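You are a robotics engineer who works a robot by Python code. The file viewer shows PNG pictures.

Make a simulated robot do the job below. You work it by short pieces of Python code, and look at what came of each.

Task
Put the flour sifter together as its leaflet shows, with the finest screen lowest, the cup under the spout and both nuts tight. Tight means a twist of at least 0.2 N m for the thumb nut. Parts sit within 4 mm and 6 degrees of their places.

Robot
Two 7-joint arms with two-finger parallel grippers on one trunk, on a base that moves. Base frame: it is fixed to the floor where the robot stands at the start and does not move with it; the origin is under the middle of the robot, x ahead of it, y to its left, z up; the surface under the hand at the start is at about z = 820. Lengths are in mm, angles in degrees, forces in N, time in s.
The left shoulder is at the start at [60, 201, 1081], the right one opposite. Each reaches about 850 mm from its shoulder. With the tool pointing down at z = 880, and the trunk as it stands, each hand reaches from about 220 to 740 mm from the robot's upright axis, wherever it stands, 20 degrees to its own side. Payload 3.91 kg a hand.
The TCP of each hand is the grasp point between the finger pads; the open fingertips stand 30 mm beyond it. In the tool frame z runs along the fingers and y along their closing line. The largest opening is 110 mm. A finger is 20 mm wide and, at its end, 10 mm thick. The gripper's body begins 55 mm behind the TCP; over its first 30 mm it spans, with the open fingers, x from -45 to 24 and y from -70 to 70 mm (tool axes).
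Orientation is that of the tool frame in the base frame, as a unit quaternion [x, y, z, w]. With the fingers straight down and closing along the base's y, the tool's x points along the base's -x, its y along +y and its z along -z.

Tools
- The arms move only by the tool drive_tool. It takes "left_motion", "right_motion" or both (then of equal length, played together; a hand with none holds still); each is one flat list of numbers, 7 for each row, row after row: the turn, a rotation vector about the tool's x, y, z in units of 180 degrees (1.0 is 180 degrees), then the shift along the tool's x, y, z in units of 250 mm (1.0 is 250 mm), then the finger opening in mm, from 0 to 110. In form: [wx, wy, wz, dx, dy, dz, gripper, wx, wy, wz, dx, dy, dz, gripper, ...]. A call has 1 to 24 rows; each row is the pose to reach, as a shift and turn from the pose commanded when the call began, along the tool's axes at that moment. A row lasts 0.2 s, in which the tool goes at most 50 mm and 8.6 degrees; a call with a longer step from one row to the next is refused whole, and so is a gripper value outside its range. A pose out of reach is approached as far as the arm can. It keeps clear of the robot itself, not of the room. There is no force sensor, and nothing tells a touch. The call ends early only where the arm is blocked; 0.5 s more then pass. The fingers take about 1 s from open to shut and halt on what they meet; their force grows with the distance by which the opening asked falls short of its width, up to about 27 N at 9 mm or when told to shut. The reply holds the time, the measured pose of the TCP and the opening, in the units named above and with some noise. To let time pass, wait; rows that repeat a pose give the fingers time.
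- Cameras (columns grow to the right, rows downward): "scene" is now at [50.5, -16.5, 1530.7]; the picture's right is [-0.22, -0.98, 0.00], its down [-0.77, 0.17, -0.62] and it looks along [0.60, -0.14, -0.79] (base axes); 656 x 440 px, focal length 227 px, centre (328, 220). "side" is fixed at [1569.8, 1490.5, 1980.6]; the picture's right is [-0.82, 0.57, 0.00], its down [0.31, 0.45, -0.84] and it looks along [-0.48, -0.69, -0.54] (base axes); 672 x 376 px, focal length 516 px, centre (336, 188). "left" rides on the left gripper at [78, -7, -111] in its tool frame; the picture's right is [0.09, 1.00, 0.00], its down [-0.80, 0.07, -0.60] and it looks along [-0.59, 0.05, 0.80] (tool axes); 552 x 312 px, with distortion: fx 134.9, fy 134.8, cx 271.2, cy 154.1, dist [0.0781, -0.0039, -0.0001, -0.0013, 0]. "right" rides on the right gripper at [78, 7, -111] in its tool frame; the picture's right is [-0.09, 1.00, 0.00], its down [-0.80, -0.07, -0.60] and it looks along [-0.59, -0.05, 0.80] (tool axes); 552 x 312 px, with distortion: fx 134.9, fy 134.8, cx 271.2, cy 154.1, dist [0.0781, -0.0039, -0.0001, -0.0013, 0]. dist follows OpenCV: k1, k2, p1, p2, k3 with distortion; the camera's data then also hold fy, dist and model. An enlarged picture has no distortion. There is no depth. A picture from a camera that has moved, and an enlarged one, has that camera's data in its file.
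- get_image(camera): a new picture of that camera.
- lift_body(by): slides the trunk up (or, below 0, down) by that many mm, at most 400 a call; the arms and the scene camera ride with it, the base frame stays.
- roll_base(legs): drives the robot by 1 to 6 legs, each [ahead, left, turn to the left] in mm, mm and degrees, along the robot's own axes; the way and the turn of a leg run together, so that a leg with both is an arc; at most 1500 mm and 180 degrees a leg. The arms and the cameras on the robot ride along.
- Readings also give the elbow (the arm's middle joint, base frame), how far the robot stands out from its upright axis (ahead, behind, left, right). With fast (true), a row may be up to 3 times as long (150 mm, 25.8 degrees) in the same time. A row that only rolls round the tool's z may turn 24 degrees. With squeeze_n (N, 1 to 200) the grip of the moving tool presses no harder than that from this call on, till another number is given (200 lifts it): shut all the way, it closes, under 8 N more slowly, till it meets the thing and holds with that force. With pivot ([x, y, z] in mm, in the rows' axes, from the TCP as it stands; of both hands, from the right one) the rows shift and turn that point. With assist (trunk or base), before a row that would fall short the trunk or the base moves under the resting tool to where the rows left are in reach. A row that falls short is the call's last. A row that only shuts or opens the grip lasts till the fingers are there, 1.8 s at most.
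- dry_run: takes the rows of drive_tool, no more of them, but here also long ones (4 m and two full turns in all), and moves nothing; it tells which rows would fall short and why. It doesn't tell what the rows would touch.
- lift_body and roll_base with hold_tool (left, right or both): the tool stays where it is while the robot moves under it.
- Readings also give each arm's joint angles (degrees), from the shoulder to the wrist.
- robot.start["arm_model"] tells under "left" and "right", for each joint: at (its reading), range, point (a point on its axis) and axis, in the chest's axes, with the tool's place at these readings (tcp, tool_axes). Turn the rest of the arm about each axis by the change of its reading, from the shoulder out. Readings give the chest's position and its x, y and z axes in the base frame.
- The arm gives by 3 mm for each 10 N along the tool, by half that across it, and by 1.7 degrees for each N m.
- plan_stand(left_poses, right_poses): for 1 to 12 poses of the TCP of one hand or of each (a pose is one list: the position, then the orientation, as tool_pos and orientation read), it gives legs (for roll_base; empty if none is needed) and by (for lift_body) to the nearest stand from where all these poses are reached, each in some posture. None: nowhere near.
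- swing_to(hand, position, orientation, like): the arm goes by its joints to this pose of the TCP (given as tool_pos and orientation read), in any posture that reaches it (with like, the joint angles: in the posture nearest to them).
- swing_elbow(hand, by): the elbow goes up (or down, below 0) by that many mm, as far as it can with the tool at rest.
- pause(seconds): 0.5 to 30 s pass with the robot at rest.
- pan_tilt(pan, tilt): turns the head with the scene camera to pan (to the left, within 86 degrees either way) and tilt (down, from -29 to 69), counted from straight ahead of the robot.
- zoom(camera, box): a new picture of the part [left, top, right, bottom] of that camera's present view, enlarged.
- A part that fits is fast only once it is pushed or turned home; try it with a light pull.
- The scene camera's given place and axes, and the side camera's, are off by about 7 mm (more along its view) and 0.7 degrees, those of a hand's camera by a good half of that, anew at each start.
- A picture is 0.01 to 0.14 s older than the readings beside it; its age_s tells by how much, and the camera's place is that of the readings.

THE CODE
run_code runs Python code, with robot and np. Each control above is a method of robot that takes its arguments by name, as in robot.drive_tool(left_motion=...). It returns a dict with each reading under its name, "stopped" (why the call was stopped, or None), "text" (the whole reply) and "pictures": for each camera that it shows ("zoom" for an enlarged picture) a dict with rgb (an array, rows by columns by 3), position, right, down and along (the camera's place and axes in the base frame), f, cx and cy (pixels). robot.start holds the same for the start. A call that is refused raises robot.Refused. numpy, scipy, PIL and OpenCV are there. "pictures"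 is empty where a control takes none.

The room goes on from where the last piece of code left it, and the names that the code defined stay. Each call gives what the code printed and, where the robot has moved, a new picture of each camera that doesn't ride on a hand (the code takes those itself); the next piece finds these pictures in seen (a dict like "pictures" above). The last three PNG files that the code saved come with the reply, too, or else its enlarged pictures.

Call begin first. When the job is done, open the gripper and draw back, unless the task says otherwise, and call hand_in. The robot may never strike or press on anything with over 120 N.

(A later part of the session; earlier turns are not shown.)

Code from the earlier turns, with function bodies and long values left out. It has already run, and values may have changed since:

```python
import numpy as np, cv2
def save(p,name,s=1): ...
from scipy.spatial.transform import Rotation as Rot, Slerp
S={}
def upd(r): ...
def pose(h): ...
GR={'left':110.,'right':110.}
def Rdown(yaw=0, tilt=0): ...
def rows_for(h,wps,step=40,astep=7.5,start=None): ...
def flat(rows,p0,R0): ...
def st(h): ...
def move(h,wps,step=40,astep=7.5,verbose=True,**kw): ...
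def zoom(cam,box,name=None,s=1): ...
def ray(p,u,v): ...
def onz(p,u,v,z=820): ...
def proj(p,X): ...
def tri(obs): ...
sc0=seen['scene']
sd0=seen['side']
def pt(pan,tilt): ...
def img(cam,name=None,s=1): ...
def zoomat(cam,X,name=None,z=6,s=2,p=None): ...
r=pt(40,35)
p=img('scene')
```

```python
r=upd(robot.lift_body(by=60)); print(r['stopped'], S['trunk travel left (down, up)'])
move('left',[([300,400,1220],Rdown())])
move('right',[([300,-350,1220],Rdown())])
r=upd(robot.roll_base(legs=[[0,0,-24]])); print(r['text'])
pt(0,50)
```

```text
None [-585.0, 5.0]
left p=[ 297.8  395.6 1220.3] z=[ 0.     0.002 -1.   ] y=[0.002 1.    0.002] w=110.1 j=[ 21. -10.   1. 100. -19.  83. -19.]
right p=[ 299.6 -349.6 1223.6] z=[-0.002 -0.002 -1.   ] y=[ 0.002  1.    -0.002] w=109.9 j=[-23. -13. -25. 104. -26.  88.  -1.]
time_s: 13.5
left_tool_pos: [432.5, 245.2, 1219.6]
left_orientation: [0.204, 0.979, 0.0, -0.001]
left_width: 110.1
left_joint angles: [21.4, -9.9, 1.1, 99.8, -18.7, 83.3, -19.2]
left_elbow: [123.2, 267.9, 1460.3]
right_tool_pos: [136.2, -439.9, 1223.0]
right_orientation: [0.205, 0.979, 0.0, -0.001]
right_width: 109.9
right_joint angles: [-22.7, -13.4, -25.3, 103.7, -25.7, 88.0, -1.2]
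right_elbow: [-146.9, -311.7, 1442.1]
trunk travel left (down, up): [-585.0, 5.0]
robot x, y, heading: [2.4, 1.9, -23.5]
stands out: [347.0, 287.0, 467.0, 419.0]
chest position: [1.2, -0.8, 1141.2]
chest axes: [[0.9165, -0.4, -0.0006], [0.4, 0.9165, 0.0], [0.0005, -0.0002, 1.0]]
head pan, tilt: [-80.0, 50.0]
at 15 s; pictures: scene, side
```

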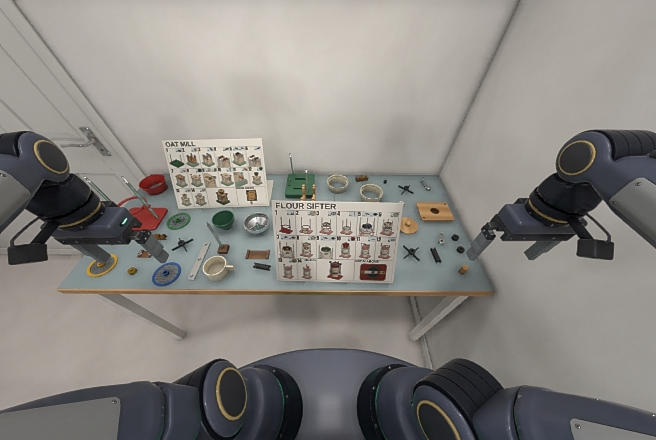

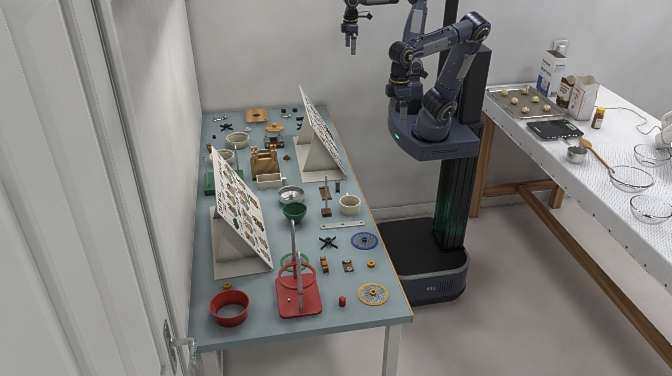

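```python
RT=Rot.from_euler('z',-23.7,degrees=True); RTi=RT.inv()
def pose(h):
    return RTi.apply(np.array(S[h+'_tool_pos'],float)), RTi*Rot.from_quat(S[h+'_orientation'])
def cv(p):
    q=dict(p)
    for k in('position','right','down','along'): q[k]=RTi.apply(np.array(p[k],float))
    return q
def img(cam,name=None,s=1):
    p=cv(robot.get_image(camera=cam)['pictures'][cam]); p['cam']=cam
    if name: save(p,name,s)
    return p
def zoom(cam,box,name=None,s=1):
    r=robot.zoom(camera=cam,box=[float(b) for b in box]); p=cv(r['pictures']['zoom']); p['cam']=cam
    if name: save(p,name,s)
    return p
def basep():
    x,y,h=S['robot x, y, heading']; q=RTi.apply([x,y,0]); return np.array([q[0],q[1],h+23.7])
sd=cv(sd0); sc=cv(seen['scene'])
for n,(u,v,z) in dict(FL=(58,290,820),FR=(495,292,820),BR=(438,177,820),legL=(181,338,0),legR=(413,339,0),plat=(328,349,1000)).items():
    print(n,np.round(onz(sc,u,v,z)))
print(tri([(sc,328,349),(sd,394,128)]))
zoom('side',[360,90,520,320],'a.png',1.5)
pt(0,69); p=img('scene','b.png',1.5)
print(basep())
```

```text
FL [376. 955. 820.]
FR [ 373. -586.  820.]
BR [1000. -580.  820.]
legL [404. 939.   0.]
legR [ 402. -540.    0.]
plat [ 162.    0. 1000.]
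(array([178.73541518,  -2.89581335, 948.74570067]), [8.37, 8.37])
[1.43388945 2.70443359 0.3       ]
at 17 s; pictures: scene, side, a.png, b.png
```

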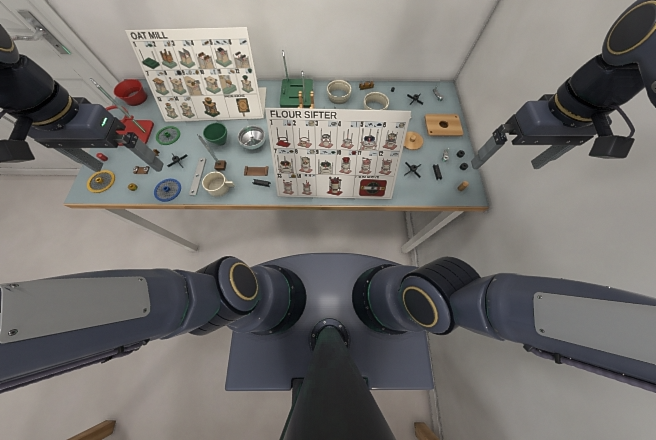

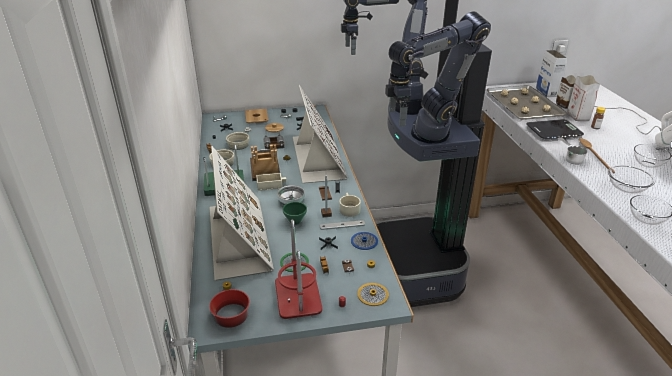

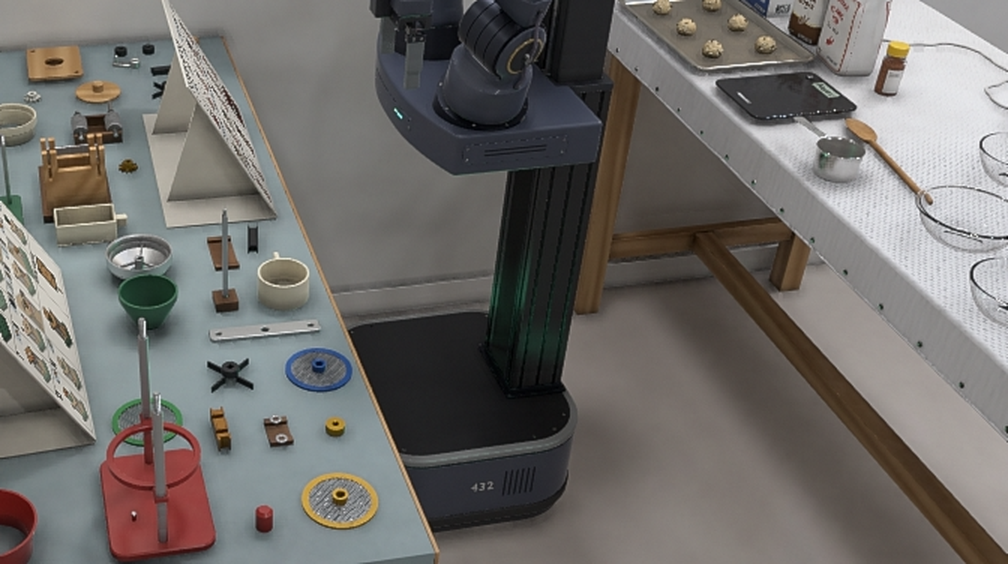

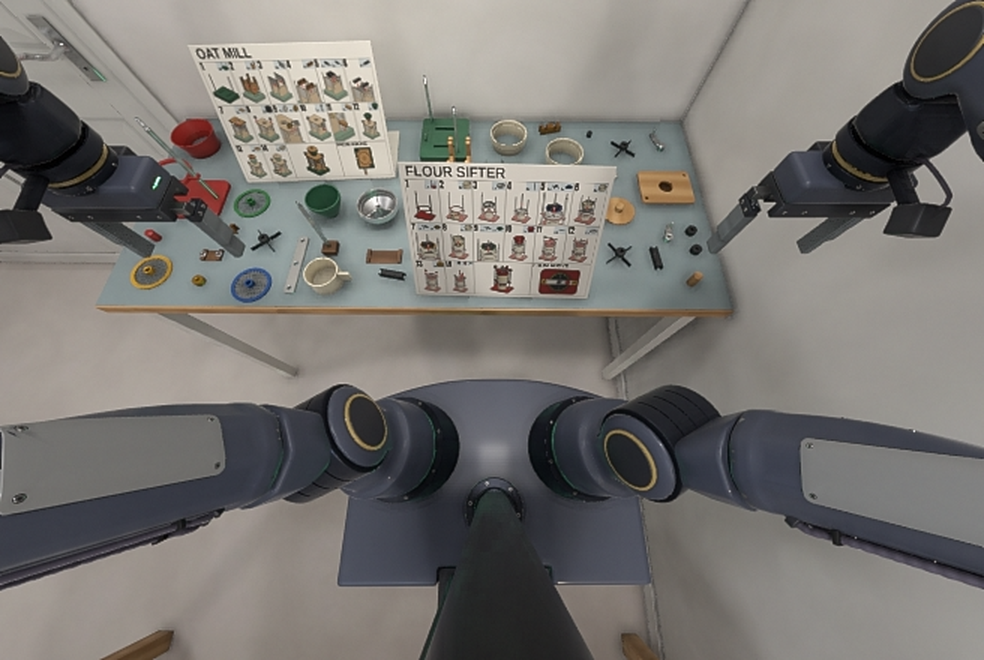

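```python
ps=[img('right') for i in range(6)]
for p in ps: print(np.round(p['position'],2),np.round(p['along'],4),np.round(p['right'],4))
ps=[img('scene') for i in range(3)]
for p in ps: print(np.round(p['position'],2),np.round(p['along'],4))
for i in range(4):
    r=upd(robot.pause(seconds=0.5)); print(r['right_tool_pos'],r['right_orientation'],r['robot x, y, heading'])
def roll(legs,**kw):
    r=upd(robot.roll_base(legs=[[float(x) for x in l] for l in legs],**kw))
    print('base',np.round(basep(),1),r['stopped'],S['stands out']); return r
roll([[150,0,0]])
pt(-15,55)
p=img('scene')
zoomat('scene',[900,-400,820],'a.png',z=5,p=p)
zoomat('scene',[570,-430,820],'b.png',z=5,p=p)
```

```text
[ 222.97 -340.5  1335.3 ] [ 0.5899 -0.0507 -0.8058] [ 8.510e-02  9.963e-01 -4.000e-04]
[ 222.97 -340.5  1335.3 ] [ 0.5899 -0.0507 -0.8058] [ 8.510e-02  9.963e-01 -4.000e-04]
[ 222.97 -340.5  1335.3 ] [ 0.5899 -0.0507 -0.8058] [ 8.510e-02  9.963e-01 -4.000e-04]
[ 222.97 -340.5  1335.3 ] [ 0.5899 -0.0507 -0.8058] [ 8.510e-02  9.963e-01 -4.000e-04]
[ 222.97 -340.5  1335.3 ] [ 0.5899 -0.0507 -0.8058] [ 8.510e-02  9.963e-01 -4.000e-04]
[ 222.97 -340.5  1335.3 ] [ 0.5899 -0.0507 -0.8058] [ 8.510e-02  9.963e-01 -4.000e-04]
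[ 2.9820e+01 -1.0000e-02  1.5701e+03] [ 0.3619  0.001  -0.9322]
[ 2.9820e+01 -1.0000e-02  1.5701e+03] [ 0.3619  0.001  -0.9322]
[ 2.9820e+01 -1.0000e-02  1.5701e+03] [ 0.3619  0.001  -0.9322]
[136.6, -439.9, 1223.1] [0.203, 0.979, 0.001, -0.001] [2.4, 1.9, -23.4]
[136.6, -439.9, 1223.0] [0.203, 0.979, 0.001, -0.001] [2.4, 1.9, -23.4]
[136.6, -439.9, 1223.0] [0.203, 0.979, 0.001, -0.001] [2.4, 1.9, -23.4]
[136.6, -439.9, 1223.1] [0.203, 0.979, 0.001, -0.001] [2.4, 1.9, -23.4]
base [153.1  -0.9  -0.5] None [348.0, 287.0, 468.0, 419.0]
at 22 s; pictures: scene, side, a.png, b.png
```

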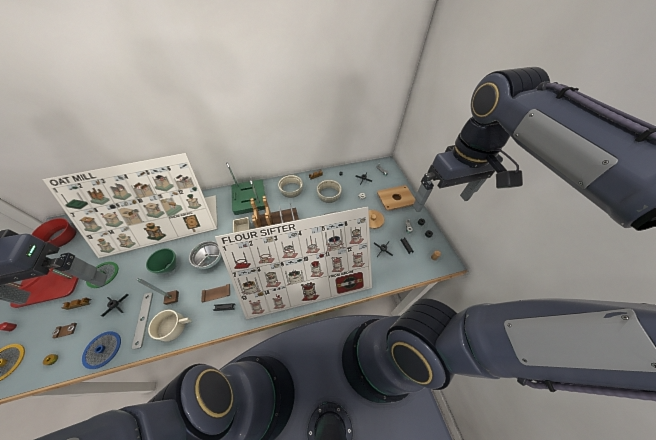

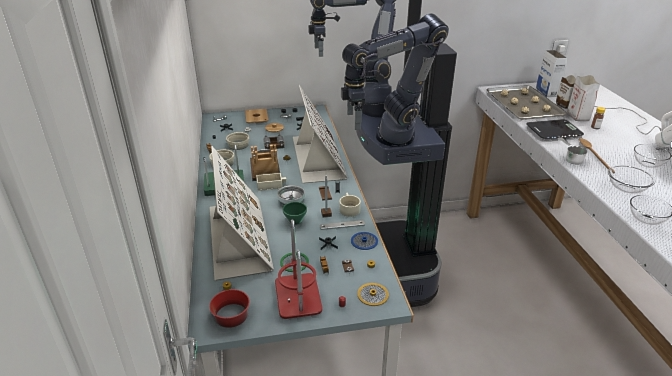

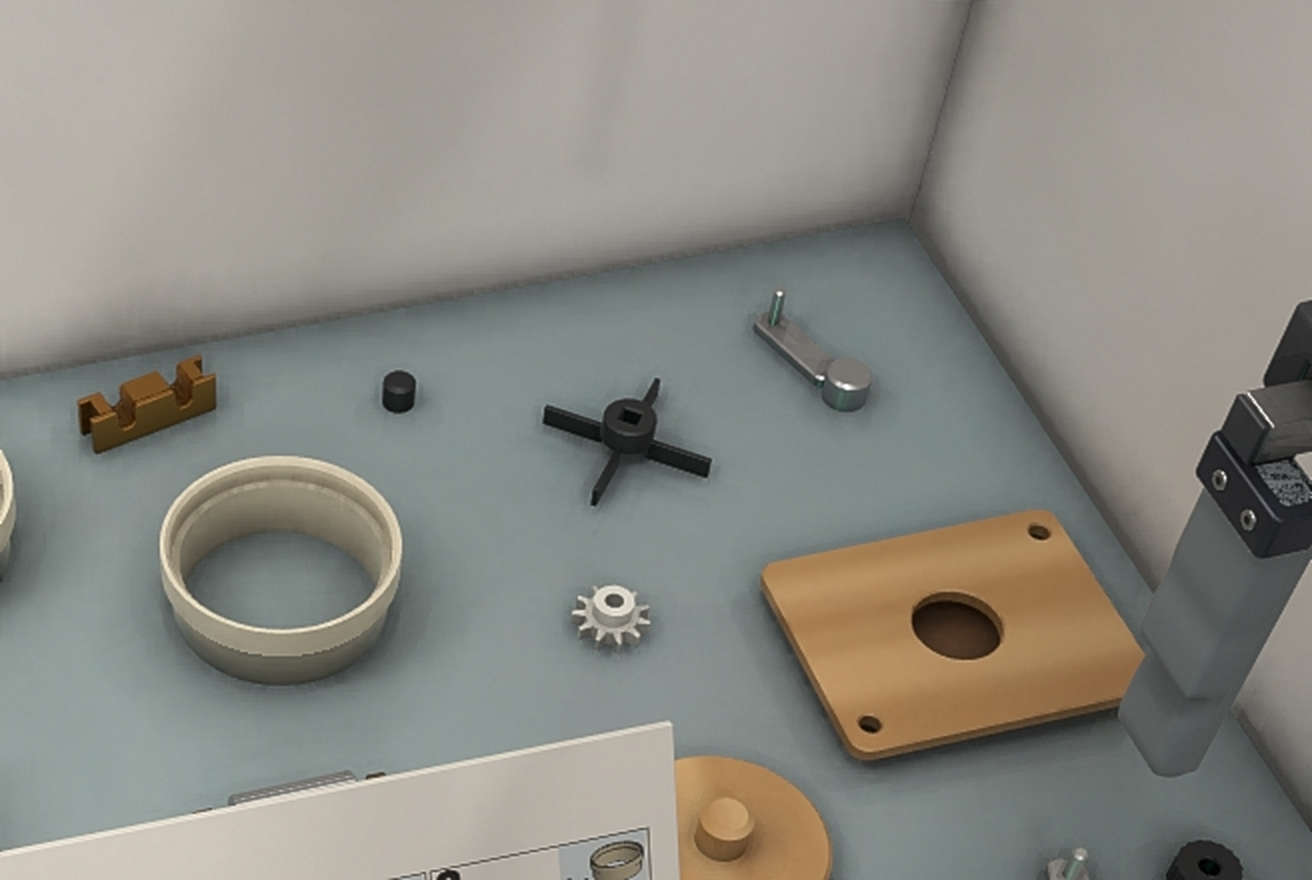

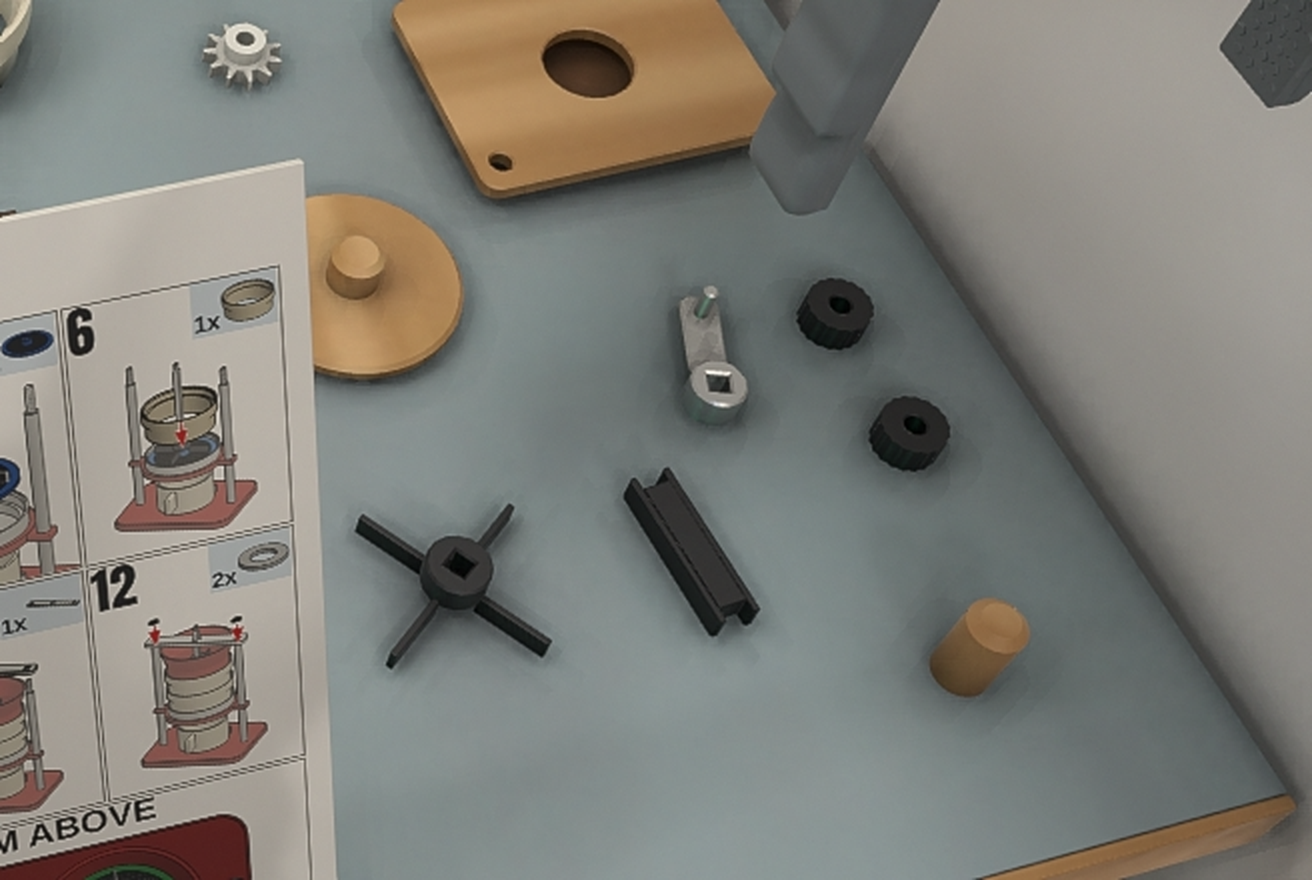

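```python
def dry(h,wps,start=None):
    p0,R0=pose(h)
    rows=[(np.array(w[0],float),w[1],GR[h]) for w in wps]
    r=robot.dry_run(**{h+'_motion':flat(rows,p0,R0)}); return r
CAMP={'left':np.array([78,-7,-111.]),'right':np.array([78,7,-111.])}
def Rtool(tf,ts,roll):
    # tf: lean of fingers forward, ts: lean to left, roll: about vertical first
    return Rot.from_euler('x',ts,degrees=True)*Rot.from_euler('y',-tf,degrees=True)*Rdown(roll)
def lookpose(h,C,R,d,ang=10):
    dirt=np.array([-np.sin(np.radians(ang)),0,np.cos(np.radians(ang))])
    cam=np.array(C)-R.apply(dirt)*d
    return cam-R.apply(CAMP[h])
C=[500,-30,950]
specs=[(0,0,0),(0,0,45),(0,0,90),(20,20,90),(25,30,40),(35,0,0),(25,25,-30),(15,0,-60),(0,0,-90),(0,25,-60),(0,30,0),(10,-15,20)]
wps=[(lookpose('right',C,Rtool(*s),350),Rtool(*s)) for s in specs]
for w in wps: print(np.round(w[0]))
r=dry('right',wps); print(r['text']); print(r.keys())
```

```text
[ 517.  -37. 1184.]
[ 517.  -23. 1184.]
[ 507.  -13. 1184.]
[ 427.  -90. 1164.]
[ 417. -135. 1143.]
[ 380.  -37. 1151.]
[ 412. -135. 1140.]
[ 442.  -48. 1176.]
[ 493.  -47. 1184.]
[ 503. -145. 1154.]
[ 517. -153. 1149.]
[ 478.   30. 1176.]
every row is in reach
dict_keys(['stopped', 'text', 'every row is in reach', 'pictures'])
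at 22 s; pictures: scene, side
```

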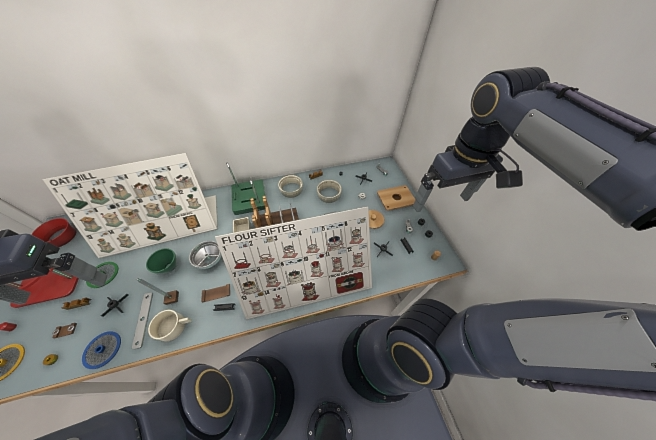

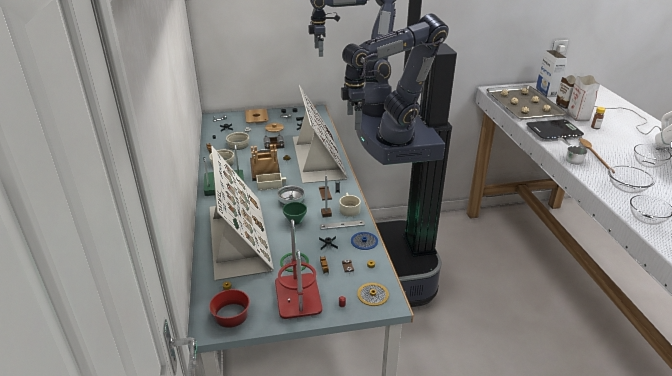

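```python
CAL={'right':[],'left':[],'scene':[]}
pt(0,55)
p=img('scene'); CAL['scene'].append(zoomat('scene',C,z=2.6,p=p))
for w in wps:
    r=move('right',[w],verbose=False)
    if r['stopped']: break
    upd(robot.pause(seconds=0.5))
    q=zoom('right',[121,0,421,170]); q['tool']=pose('right'); CAL['right'].append(q)
    print(np.round(pose('right')[0]-w[0],1),np.round(np.degrees((pose('right')[1].inv()*w[1]).as_rotvec()),2),np.round(S['right_joint angles']))
move('right',[([450,-350,1220],Rdown())])
def sheet(ps,name,cols=3,s=1):
    ims=[np.asarray(p['rgb'] if isinstance(p,dict) else p) for p in ps]
    h=max(i.shape[0] for i in ims); w=max(i.shape[1] for i in ims)
    rows=(len(ims)+cols-1)//cols; o=np.zeros((rows*h,cols*w,3),np.uint8)
    for k,i in enumerate(ims): o[(k//cols)*h:(k//cols)*h+i.shape[0],(k%cols)*w:(k%cols)*w+i.shape[1]]=i
    save({'rgb':o},name,s)
sheet(CAL['right'],'a.png',3,0.7)
print({k:v for k,v in CAL['right'][0].items() if k!='rgb'})
```

```text
[ 1.2 -0.1  0.3] [-0.05 -0.22 -0.2 ] [-40.  19.  -2.  98. -16.  76.  44.]
[-1.3  0.1  0.1] [0.2  0.16 0.26] [-35.  20.   6.  97. -18.  76.   2.]
[0.1 0.3 0.5] [ 0.09 -0.35 -0.22] [-32.  21.  12.  98. -19.  77. -39.]
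[ 1.8 -0.3 -2.1] [-0.28  0.03  0.23] [-28. -15.   8. 134. -13.  45. -46.]
[-2.5 -0.3 -0.5] [ 0.07  0.03 -0.04] [-17. -28.  -1. 144.   3.  38. -25.]
[2.3 0.9 1.1] [0.16 0.05 0.18] [ 23. -24.  87. 135. -22.  48.  72.]
[-3.6 -0.8  2.7] [ 0.16  0.06 -0.25] [ -7. -30.  10. 144.   4.  40.  46.]
[ 0.1  3.2 -3.7] [-0.21  0.03  0.1 ] [ 12.  13.  71. 119. -37.  72. 134.]
[ 1.3 -3.1  2.5] [-0.06  0.1  -0.22] [  6.  23.  58. 103. -32.  83. 152.]
[ 0.4 -1.9 -1.7] [0.45 0.1  0.11] [ 67.  10.  81. 115.  -6.  62.  76.]
[-1.1  1.3 -0.3] [ 0.02 -0.29  0.09] [ 67.  30.  91. 113. -22.  66.  32.]
[0.9 0.6 0.3] [-0.15 -0.02 -0.28] [-17.  41.  58.  97. -50.  98.  65.]
right p=[ 451.  -351.6 1216.9] z=[-0.004 -0.001 -1.   ] y=[-0.005  1.    -0.001] w=109.9 j=[ 44. -13.  27. 105. -13.  81. -17.]
{'position': array([ 439.0588984 ,  -29.18242174, 1296.7       ]), 'right': array([ 0.09250146,  0.99565141, -0.0031    ]), 'down': array([ 0.80258097, -0.07262977,  0.5922    ]), 'along': array([ 0.58931479, -0.05725497, -0.8058    ]), 'f': 267.9, 'cx': 275.4, 'cy': 282.9, 'age_s': 0.032, 'cam': 'right', 'tool': (array([ 518.45380148,  -37.14102492, 1184.        ]), Rotation.from_matrix(array([[-9.99986161e-01,  3.51162223e-03, -3.91748211e-03],
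                            [ 3.51483995e-03,  9.99993491e-01, -8.14791282e-04],
                            [ 3.91459538e-03, -8.28549328e-04, -9.99991995e-01]])))}
at 56 s; pictures: scene, side, a.png
```

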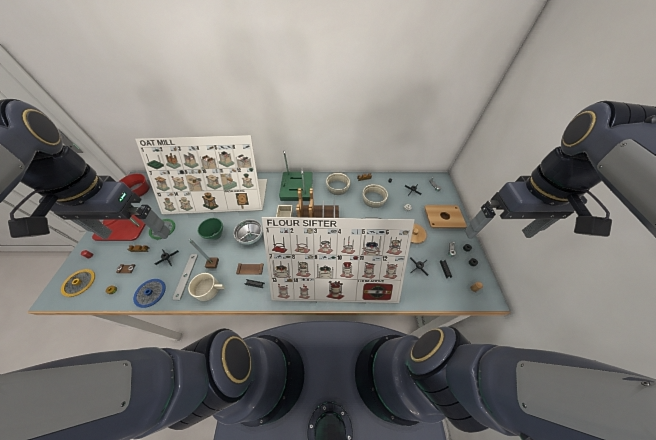

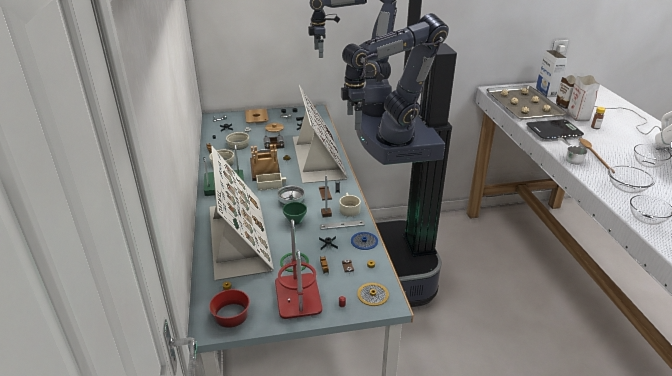

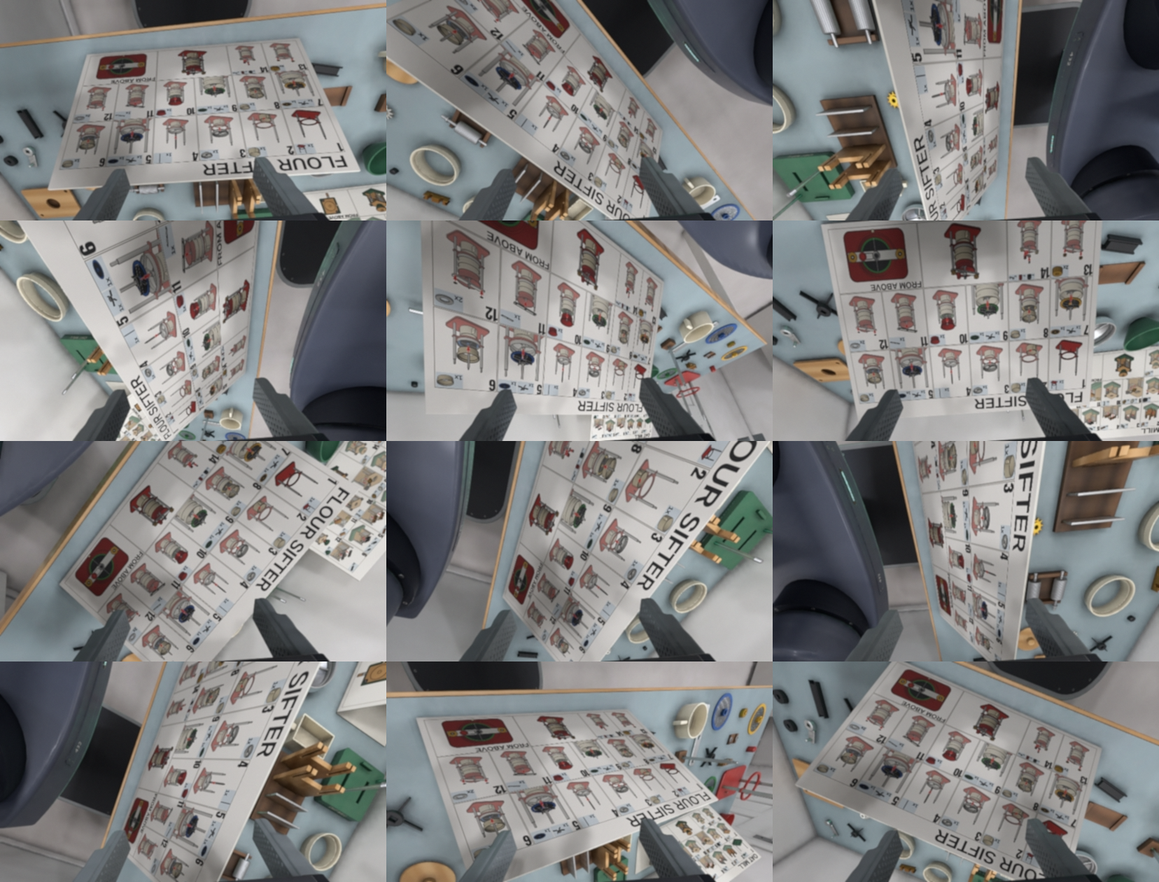

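```python
specsL=[(tf,-ts,-ro) for tf,ts,ro in specs]
CL=[500,0,950]
wpsL=[(lookpose('left',CL,Rtool(*s),350),Rtool(*s)) for s in specsL]
print(dry('left',wpsL)['text'])
for w in wpsL:
    r=move('left',[w],verbose=False)
    if r['stopped']: break
    upd(robot.pause(seconds=0.5))
    q=zoom('left',[121,0,421,170]); q['tool']=pose('left'); CAL['left'].append(q)
    print(np.round(pose('left')[0]-w[0],1),np.round(np.degrees((pose('left')[1].inv()*w[1]).as_rotvec()),2),np.round(S['left_joint angles']))
move('left',[([450,380,1220],Rdown())])
for pan,tilt in [(0,55),(40,55),(-40,55),(0,35),(25,69),(-25,69),(30,40),(-30,40)]:
    pt(pan,tilt); p=img('scene'); q=zoomat('scene',C,z=2.6,p=p); q['pt']=(pan,tilt); CAL['scene'].append(q)
pt(0,55)
sheet(CAL['left'],'a.png',4,0.5)
```

```text
every row is in reach
[2.5 1.9 1.6] [ 0.09 -0.14 -0.31] [-16.  25.  33.  95. -27.  80.  57.]
[ 0.1 -1.4  0.2] [ 0.09 -0.06  0.62] [-12.  29.  43.  94. -32.  82.  19.]
[-2.   0.6  0.5] [ 0.29  0.19 -0.22] [ -7.  33.  53.  96. -36.  84. -20.]
[-0.4  1.9 -4. ] [-0.07  0.15 -0.05] [ 13. -18.  47. 134.   3.  42. -57.]
[ 0.1 -3.3  2.5] [ 0.07 -0.01  0.01] [ 14. -29.  29. 144.  27.  38. -40.]
[0.1 1.1 2.1] [-0.06 -0.15  0.01] [ 32. -51.  84. 132.  16.  47.  36.]
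[-0.9  0.4 -3. ] [-0.14  0.05 -0.14] [ 22. -33.  37. 145.  28.  40.  28.]
[ 1.6 -0.1  0.4] [0.14 0.03 0.12] [ 60. -42.  88. 116.  19.  63.  78.]
[-0.3  0.7  1. ] [-0.1  -0.06  0.03] [ 84. -44.  98. 101.  24.  79.  99.]
[ 1.6  2.1 -0.2] [-0.04 -0.11 -0.13] [ 97. -14. 100. 115.  21.  64.  54.]
[-0.3 -0.5  0.6] [0.16 0.03 0.17] [112. -12. 113. 114.  24.  63. -10.]
[-0.9 -4.7 -1.3] [0.01 0.03 0.15] [ 85. -45. 124.  92.   4.  77.  18.]
left p=[ 453.   380.8 1221. ] z=[ 0.  0. -1.] y=[0.005 1.    0.   ] w=110.1 j=[ 51. -13.  28. 101. -13.  82. -23.]
at 103 s; pictures: scene, side, a.png
```

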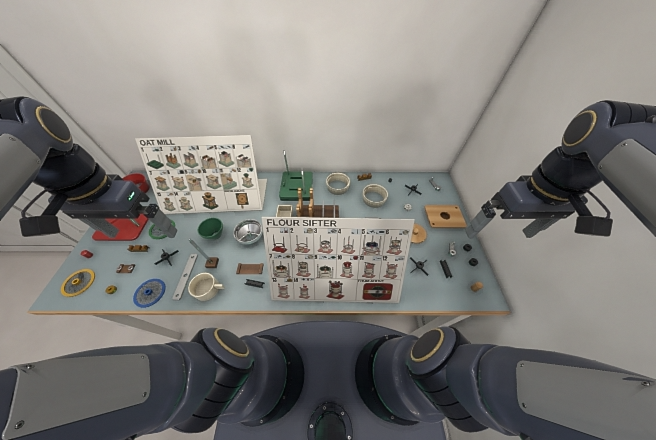

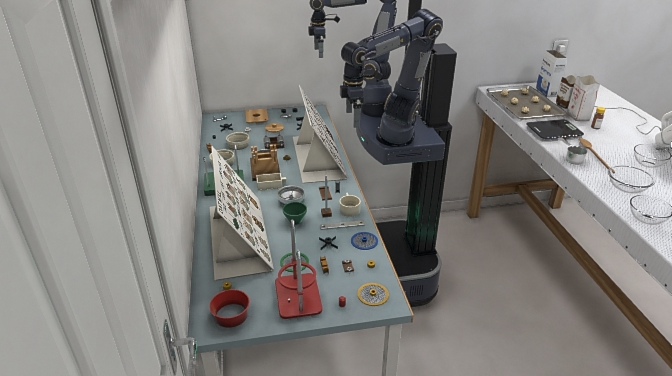

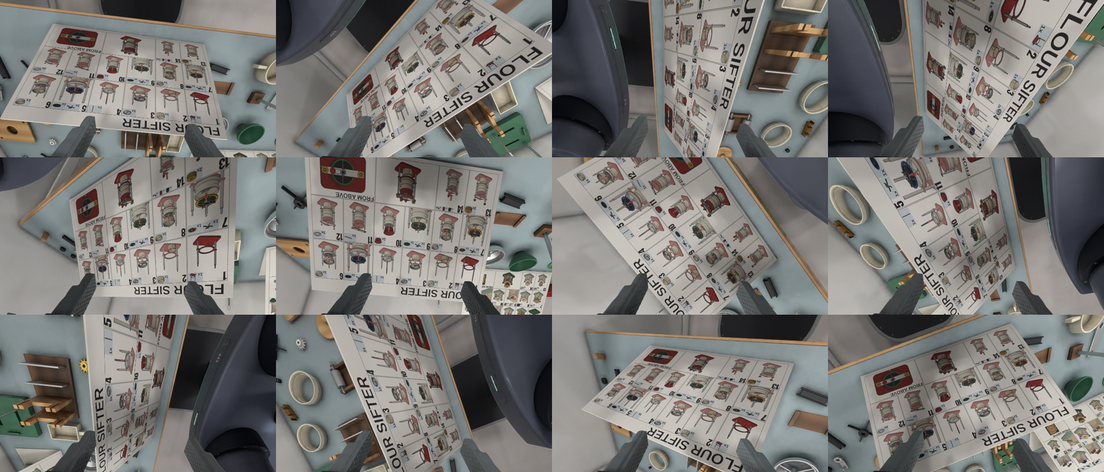

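```python
from scipy.optimize import least_squares
import pickle
sc=img('scene')
BL=onz(sc,272,300,821);BR=onz(sc,401,302,821)
def f(z): return np.linalg.norm(onz(sc,262,217,z)-onz(sc,415,219,z))-np.linalg.norm(BL-BR)
from scipy.optimize import brentq
zt=brentq(f,900,1300); TL=onz(sc,262,217,zt); print(BL,BR,TL,onz(sc,415,219,zt))
def corr(p,x):
    # x: rotvec(3, in camera axes), translation(3, camera axes)
    q=dict(p); M=np.stack([p['right'],p['down'],p['along']],1)
    U,_,Vt=np.linalg.svd(M); M=U@Vt
    q['position']=p['position']+M@x[3:6]; M2=M@Rot.from_rotvec(x[:3]).as_matrix()
    q['right'],q['down'],q['along']=M2.T
    return q
def gray(p): return cv2.cvtColor(np.asarray(p['rgb']).astype(np.uint8),cv2.COLOR_RGB2GRAY).astype(np.float32)
def rectify(p,O,ex,ey,W,H,res=1.0,g=None):
    gx,gy=np.meshgrid(np.arange(W)*res,np.arange(H)*res)
    X=O+gx.reshape(-1,1)*ex+gy.reshape(-1,1)*ey
    uv=proj(p,X).reshape(H,W,2).astype(np.float32)-0.5*0
    return cv2.remap(gray(p) if g is None else g,uv[...,0],uv[...,1],cv2.INTER_LINEAR,borderValue=0),uv
ex=(BR-BL)/np.linalg.norm(BR-BL); ey=BL-TL; ey-=ex*(ey@ex); Hh=np.linalg.norm(ey); ey/=Hh; O=BL-ey*Hh
allp=[(c,p) for c in('scene','left','right') for p in CAL[c]]
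X0={c:np.zeros(6) for c in CAL}
def match(X0,O,ex,ey,sr,ph=18):
    W,H=int(np.linalg.norm(BR-BL)),int(Hh)
    T,uvT=rectify(corr(CAL['scene'][1],X0['scene']),O,ex,ey,W,H); T=cv2.GaussianBlur(T,(0,0),0.8)
    pts=[(x,y) for x in range(30,W-25,24) for y in range(30,H-25,24) if T[y-ph:y+ph+1,x-ph:x+ph+1].std()>22]
    obs=[]
    for k,(c,p) in enumerate(allp):
        pc=corr(p,X0[c])
        I,uv=rectify(pc,O-ex*40-ey*40,ex,ey,W+80,H+80)
        for j,(x,y) in enumerate(pts):
            win=I[y+40-ph-sr:y+40+ph+sr+1,x+40-ph-sr:x+40+ph+sr+1]
            m=cv2.matchTemplate(win,T[y-ph:y+ph+1,x-ph:x+ph+1],cv2.TM_CCOEFF_NORMED)
            _,mx,_,(ix,iy)=cv2.minMaxLoc(m)
            if mx<0.82 or min(ix,iy)==0 or max(ix,iy)==2*sr: continue
            dx=(m[iy,ix-1]-m[iy,ix+1])/(2*(m[iy,ix-1]-2*mx+m[iy,ix+1])); dy=(m[iy-1,ix]-m[iy+1,ix])/(2*(m[iy-1,ix]-2*mx+m[iy+1,ix]))
            Xp=O+ex*(x+ix-sr+dx)+ey*(y+iy-sr+dy)
            obs.append((k,x,y,*proj(pc,Xp)[0]))
    return np.array(obs)
obs=match(X0,O,ex,ey,20); print(len(obs),np.bincount(obs[:,0].astype(int)))
```

```text
[414.48195562 184.20845118 821.        ] [ 406.68231533 -240.72837158  821.        ] [ 570.76029579  182.67406759 1073.22275264] [ 562.57164589 -242.25543684 1073.22275264]
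3999 [155 155 155 155 155 155 155 151 152  93  56  52 112 114 143 135 113 109
 122 119  75 152  75  30  67 130 140 136 121 112 123 146 136]
at 103 s; pictures: none, as the robot has not moved
```

```python
M0=np.stack([ex,ey,np.cross(ex,ey)],1); O0=O.copy()
def plane(x):
    M=M0@Rot.from_rotvec(x[:3]).as_matrix(); return O0+x[3:6],M
def pts3(x,obs):
    Oo,M=plane(x); a=x[6:12]
    u=obs[:,1];v=obs[:,2]; un=(u-210)/210; vn=(v-150)/150
    w=1+a[3]*un+a[4]*vn
    U=((u-210)*(1+a[0])+a[2]*(v-150))/w+210; V=(v-150)*(1+a[1])/w+150
    return Oo+U[:,None]*M[:,0]+V[:,None]*M[:,1]
ci={'scene':12,'left':18,'right':24}
def resid(x,obs,per=False):
    P=pts3(x,obs); out=[]
    for k,(c,p) in enumerate(allp):
        m=obs[:,0]==k
        q=corr(p,x[ci[c]:ci[c]+6])
        if per: q=corr(q,x[30+6*k:36+6*k])
        out.append(((proj(q,P[m])-obs[m,3:5])).ravel())
    out=np.concatenate(out)
    if per:
        y=x[30:].reshape(-1,6); out=np.concatenate([out/0.5,(y[:,:3]/np.radians(0.1)).ravel(),(y[:,3:]/0.7).ravel()])
    return out
s=least_squares(resid,np.zeros(30),args=(obs,),loss='soft_l1',f_scale=1,x_scale='jac')
x=s.x; print('rms',np.sqrt(np.mean(resid(x,obs)**2)),np.median(np.abs(resid(x,obs))))
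for c in ci: print(c,np.round(np.degrees(x[ci[c]:ci[c]+3]),2),np.round(x[ci[c]+3:ci[c]+6],2))
XC={c:x[ci[c]:ci[c]+6] for c in ci}
Oo,M=plane(x)
obs=match(XC,Oo,M[:,0],M[:,1],8); print(len(obs))
s=least_squares(resid,np.concatenate([x[:6],np.zeros(6),x[12:],np.zeros(6*len(allp))]),args=(obs,True),loss='soft_l1',f_scale=1,x_scale='jac',max_nfev=25)
x2=s.x; print('rms',np.sqrt(np.mean((resid(x2,obs,True)[:2*len(obs)]*.5)**2)))
for c in ci: print(c,np.round(np.degrees(x2[ci[c]:ci[c]+3]),2),np.round(x2[ci[c]+3:ci[c]+6],2))
y=x2[30:].reshape(-1,6)
for k,(c,p) in enumerate(allp): print(c,np.round(np.degrees(y[k,:3]),2),np.round(y[k,3:],2))
print(np.round(x2[:12],3))
```

```text
rms 0.7037345801531176 0.22714111283863758
scene [0.57 0.2  0.14] [-4.08 -1.92  1.13]
left [0.1  0.03 0.14] [-5.37 -3.12 -3.8 ]
right [-0.45  1.03  0.37] [-0.45 -0.47 -5.53]
4572
rms 0.11619840016509048
scene [0.58 0.24 0.09] [-4.62 -1.93  0.39]
left [ 0.15 -0.1   0.05] [-4.43 -2.94 -3.8 ]
right [-0.44  1.04  0.29] [-0.21 -0.4  -5.38]
scene [-0.01  0.   -0.  ] [-0.05 -0.03  0.01]
scene [-0.01  0.01 -0.  ] [-0.05 -0.03  0.05]
scene [-0.01 -0.03  0.01] [0.04 0.06 0.26]
scene [ 0.02  0.04 -0.01] [ 0.03 -0.01 -0.17]
scene [ 0.01 -0.03  0.01] [-0.02  0.02 -0.03]
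scene [-0.02  0.01 -0.01] [-0.02 -0.06  0.13]
scene [-0.01  0.04 -0.01] [ 0.07 -0.06 -0.17]
scene [-0.   -0.04  0.01] [-0.06  0.06  0.17]
scene [0.03 0.01 0.  ] [ 0.06  0.04 -0.25]
left [-0.03 -0.18 -0.06] [-0.5  -0.98  0.43]
left [-0.04 -0.07 -0.  ] [0.08 0.46 0.23]
left [ 0.05 -0.01 -0.03] [-0.05 -0.73 -0.24]
left [0.16 0.06 0.01] [0.55 0.96 0.  ]
left [ 0.07  0.01 -0.01] [ 0.95 -0.51  1.11]
left [ 0.02  0.04 -0.  ] [ 0.5  -0.05  0.94]
left [-0.08 -0.12  0.04] [-0.33 -0.15 -0.45]
left [-0.    0.02 -0.01] [-0.87 -0.17 -0.15]
left [-0.02 -0.01 -0.  ] [-0.97  0.68 -0.55]
left [-0.06  0.09  0.02] [-0.37  0.14 -0.5 ]
left [-0.03 -0.01  0.13] [ 0.38  0.75 -0.32]
left [ 0.02  0.06 -0.04] [ 0.48 -0.26  0.14]
right [-0.04  0.05  0.09] [0.54 0.26 0.58]
right [-0.03 -0.   -0.1 ] [-0.1  -1.47 -1.26]
right [0.06 0.06 0.03] [0.25 0.61 1.08]
right [0.03 0.07 0.02] [-0.31  0.1   0.08]
right [-0.04  0.03 -0.06] [ 0.3   0.01 -1.19]
right [-0.04 -0.01  0.01] [-0.5  -0.09 -0.78]
right [ 0.02 -0.09  0.02] [0.26 0.33 0.07]
right [-0.   -0.01 -0.03] [-0.54  0.31  0.43]
right [0.05 0.04 0.02] [-0.14 -0.09  0.46]
right [-0.   -0.05 -0.02] [-0.87  0.52  1.44]
right [-0.01 -0.05  0.01] [ 0.44 -1.31 -1.3 ]
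right [-0.   -0.07  0.01] [ 0.39 -0.45 -0.23]
[ 3.20000e-02  7.00000e-03 -2.00000e-03  2.21700e+00  2.49300e+00
  1.11260e+01  1.00000e-03  3.00000e-03 -1.00000e-03  1.00000e-03
 -0.00000e+00 -3.71134e+02]
at 103 s; pictures: none, as the robot has not moved
```

```python
p=img('scene'); q2=zoomat('scene',C,z=2,p=p); q6=zoomat('scene',C,z=6,p=p)
def offs(a,b):
    # warp b into a's grid
    s=b['f']/a['f']; H,W=a['rgb'].shape[:2]
    gx,gy=np.meshgrid(np.arange(W,dtype=np.float32),np.arange(H,dtype=np.float32))
    gb=cv2.GaussianBlur(gray(b),(0,0),s*0.4)
    I=cv2.remap(gb,((gx-a['cx'])*s+b['cx']).astype(np.float32),((gy-a['cy'])*s+b['cy']).astype(np.float32),cv2.INTER_LINEAR)
    m=(I>0).astype(np.uint8); m=cv2.erode(m,np.ones((9,9),np.uint8))
    w=np.eye(2,3,dtype=np.float32)
    _,w=cv2.findTransformECC(gray(a),I,w,cv2.MOTION_TRANSLATION,(3,100,1e-6),m,3)
    return s,w[:,2]
print(offs(q2,q6),offs(p,q6))
```

```text
(2.997354497354497, array([0.3100952 , 0.33905077], dtype=float32)) (5.994708994708994, array([0.4266967 , 0.35470086], dtype=float32))
at 103 s; pictures: 166_zoom.png, 167_zoom.png
```

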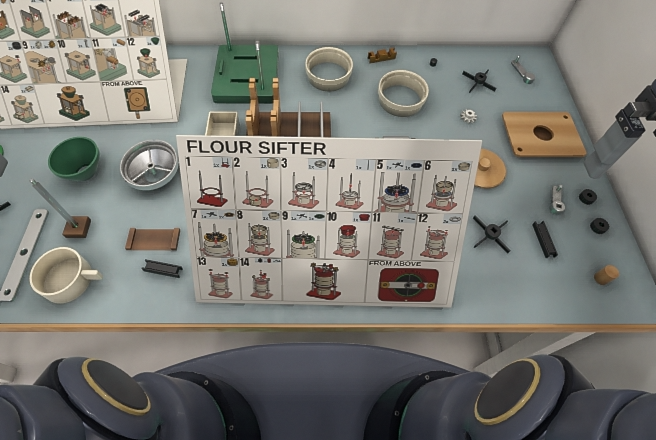

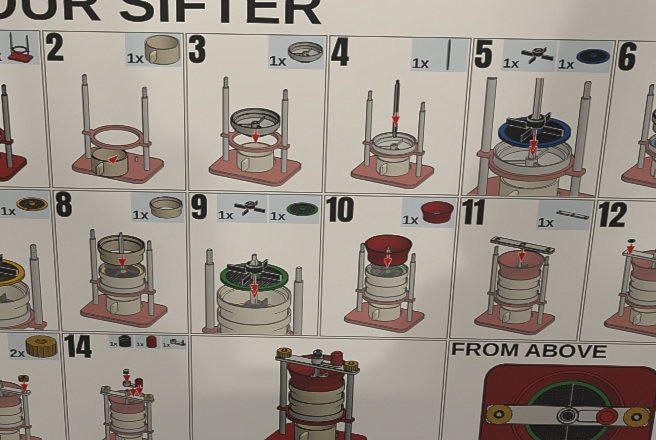

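```python
for c,p in allp: p['cx']-=0.5; p['cy']-=0.5
s=least_squares(resid,x2,args=(obs,True),loss='soft_l1',f_scale=1,x_scale='jac',max_nfev=15)
x3=s.x
XC={c:x3[ci[c]:ci[c]+6].copy() for c in ci}; XC['side']=np.zeros(6)
for c in ci: print(c,np.round(np.degrees(XC[c][:3]),2),np.round(XC[c][3:],2))
Oo,M=plane(x3); print(Oo,M)
LEAF=(Oo,M)
pickle.dump((XC,),open('cal.pkl','wb'))
def cv(p,cam=None):
    q=dict(p)
    for k in('position','right','down','along'): q[k]=RTi.apply(np.array(p[k],float))
    q['cx']=p['cx']-0.5; q['cy']=p['cy']-0.5
    if cam: q['raw']={k:q[k] for k in('position','right','down','along')}; q=corr(q,XC[cam]); q['cam']=cam
    if cam in('left','right'): q['tool']=pose(cam)
    return q
def img(cam,name=None,s=1):
    p=cv(robot.get_image(camera=cam)['pictures'][cam],cam)
    if name: save(p,name,s)
    return p
def zoom(cam,box,name=None,s=1):
    r=robot.zoom(camera=cam,box=[float(b) for b in box]); p=cv(r['pictures']['zoom'],cam)
    if name: save(p,name,s)
    return p
def gobase(a,b,hd=0,**kw):
    x,y,h=basep(); d=Rot.from_euler('z',-h,degrees=True).apply([a-x,b-y,0])
    return roll([[d[0],d[1],hd-h]],**kw)
gobase(150,600)
p=img('scene')
zoomat('scene',[720,825,900],'a.png',z=4,p=p)
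zoomat('scene',[500,750,820],'b.png',z=4.5,p=p)
zoomat('scene',[560,400,840],'c.png',z=4,p=p)
```

```text
scene [0.59 0.23 0.09] [-5.06 -2.15  0.89]
left [ 0.2  -0.16  0.05] [-4.66 -3.41 -3.29]
right [-0.38  0.97  0.29] [-0.4  -0.87 -4.91]
[ 572.93743187  183.82904009 1084.34688422] [[-0.02286965 -0.49923827  0.86616287]
 [-0.99972486  0.00690181 -0.02241808]
 [ 0.00521387 -0.86643725 -0.49925876]]
base [1.471e+02 5.909e+02 1.000e-01] None [348.0, 287.0, 451.0, 422.0]
at 107 s; pictures: scene, side, a.png, b.png, c.png
```

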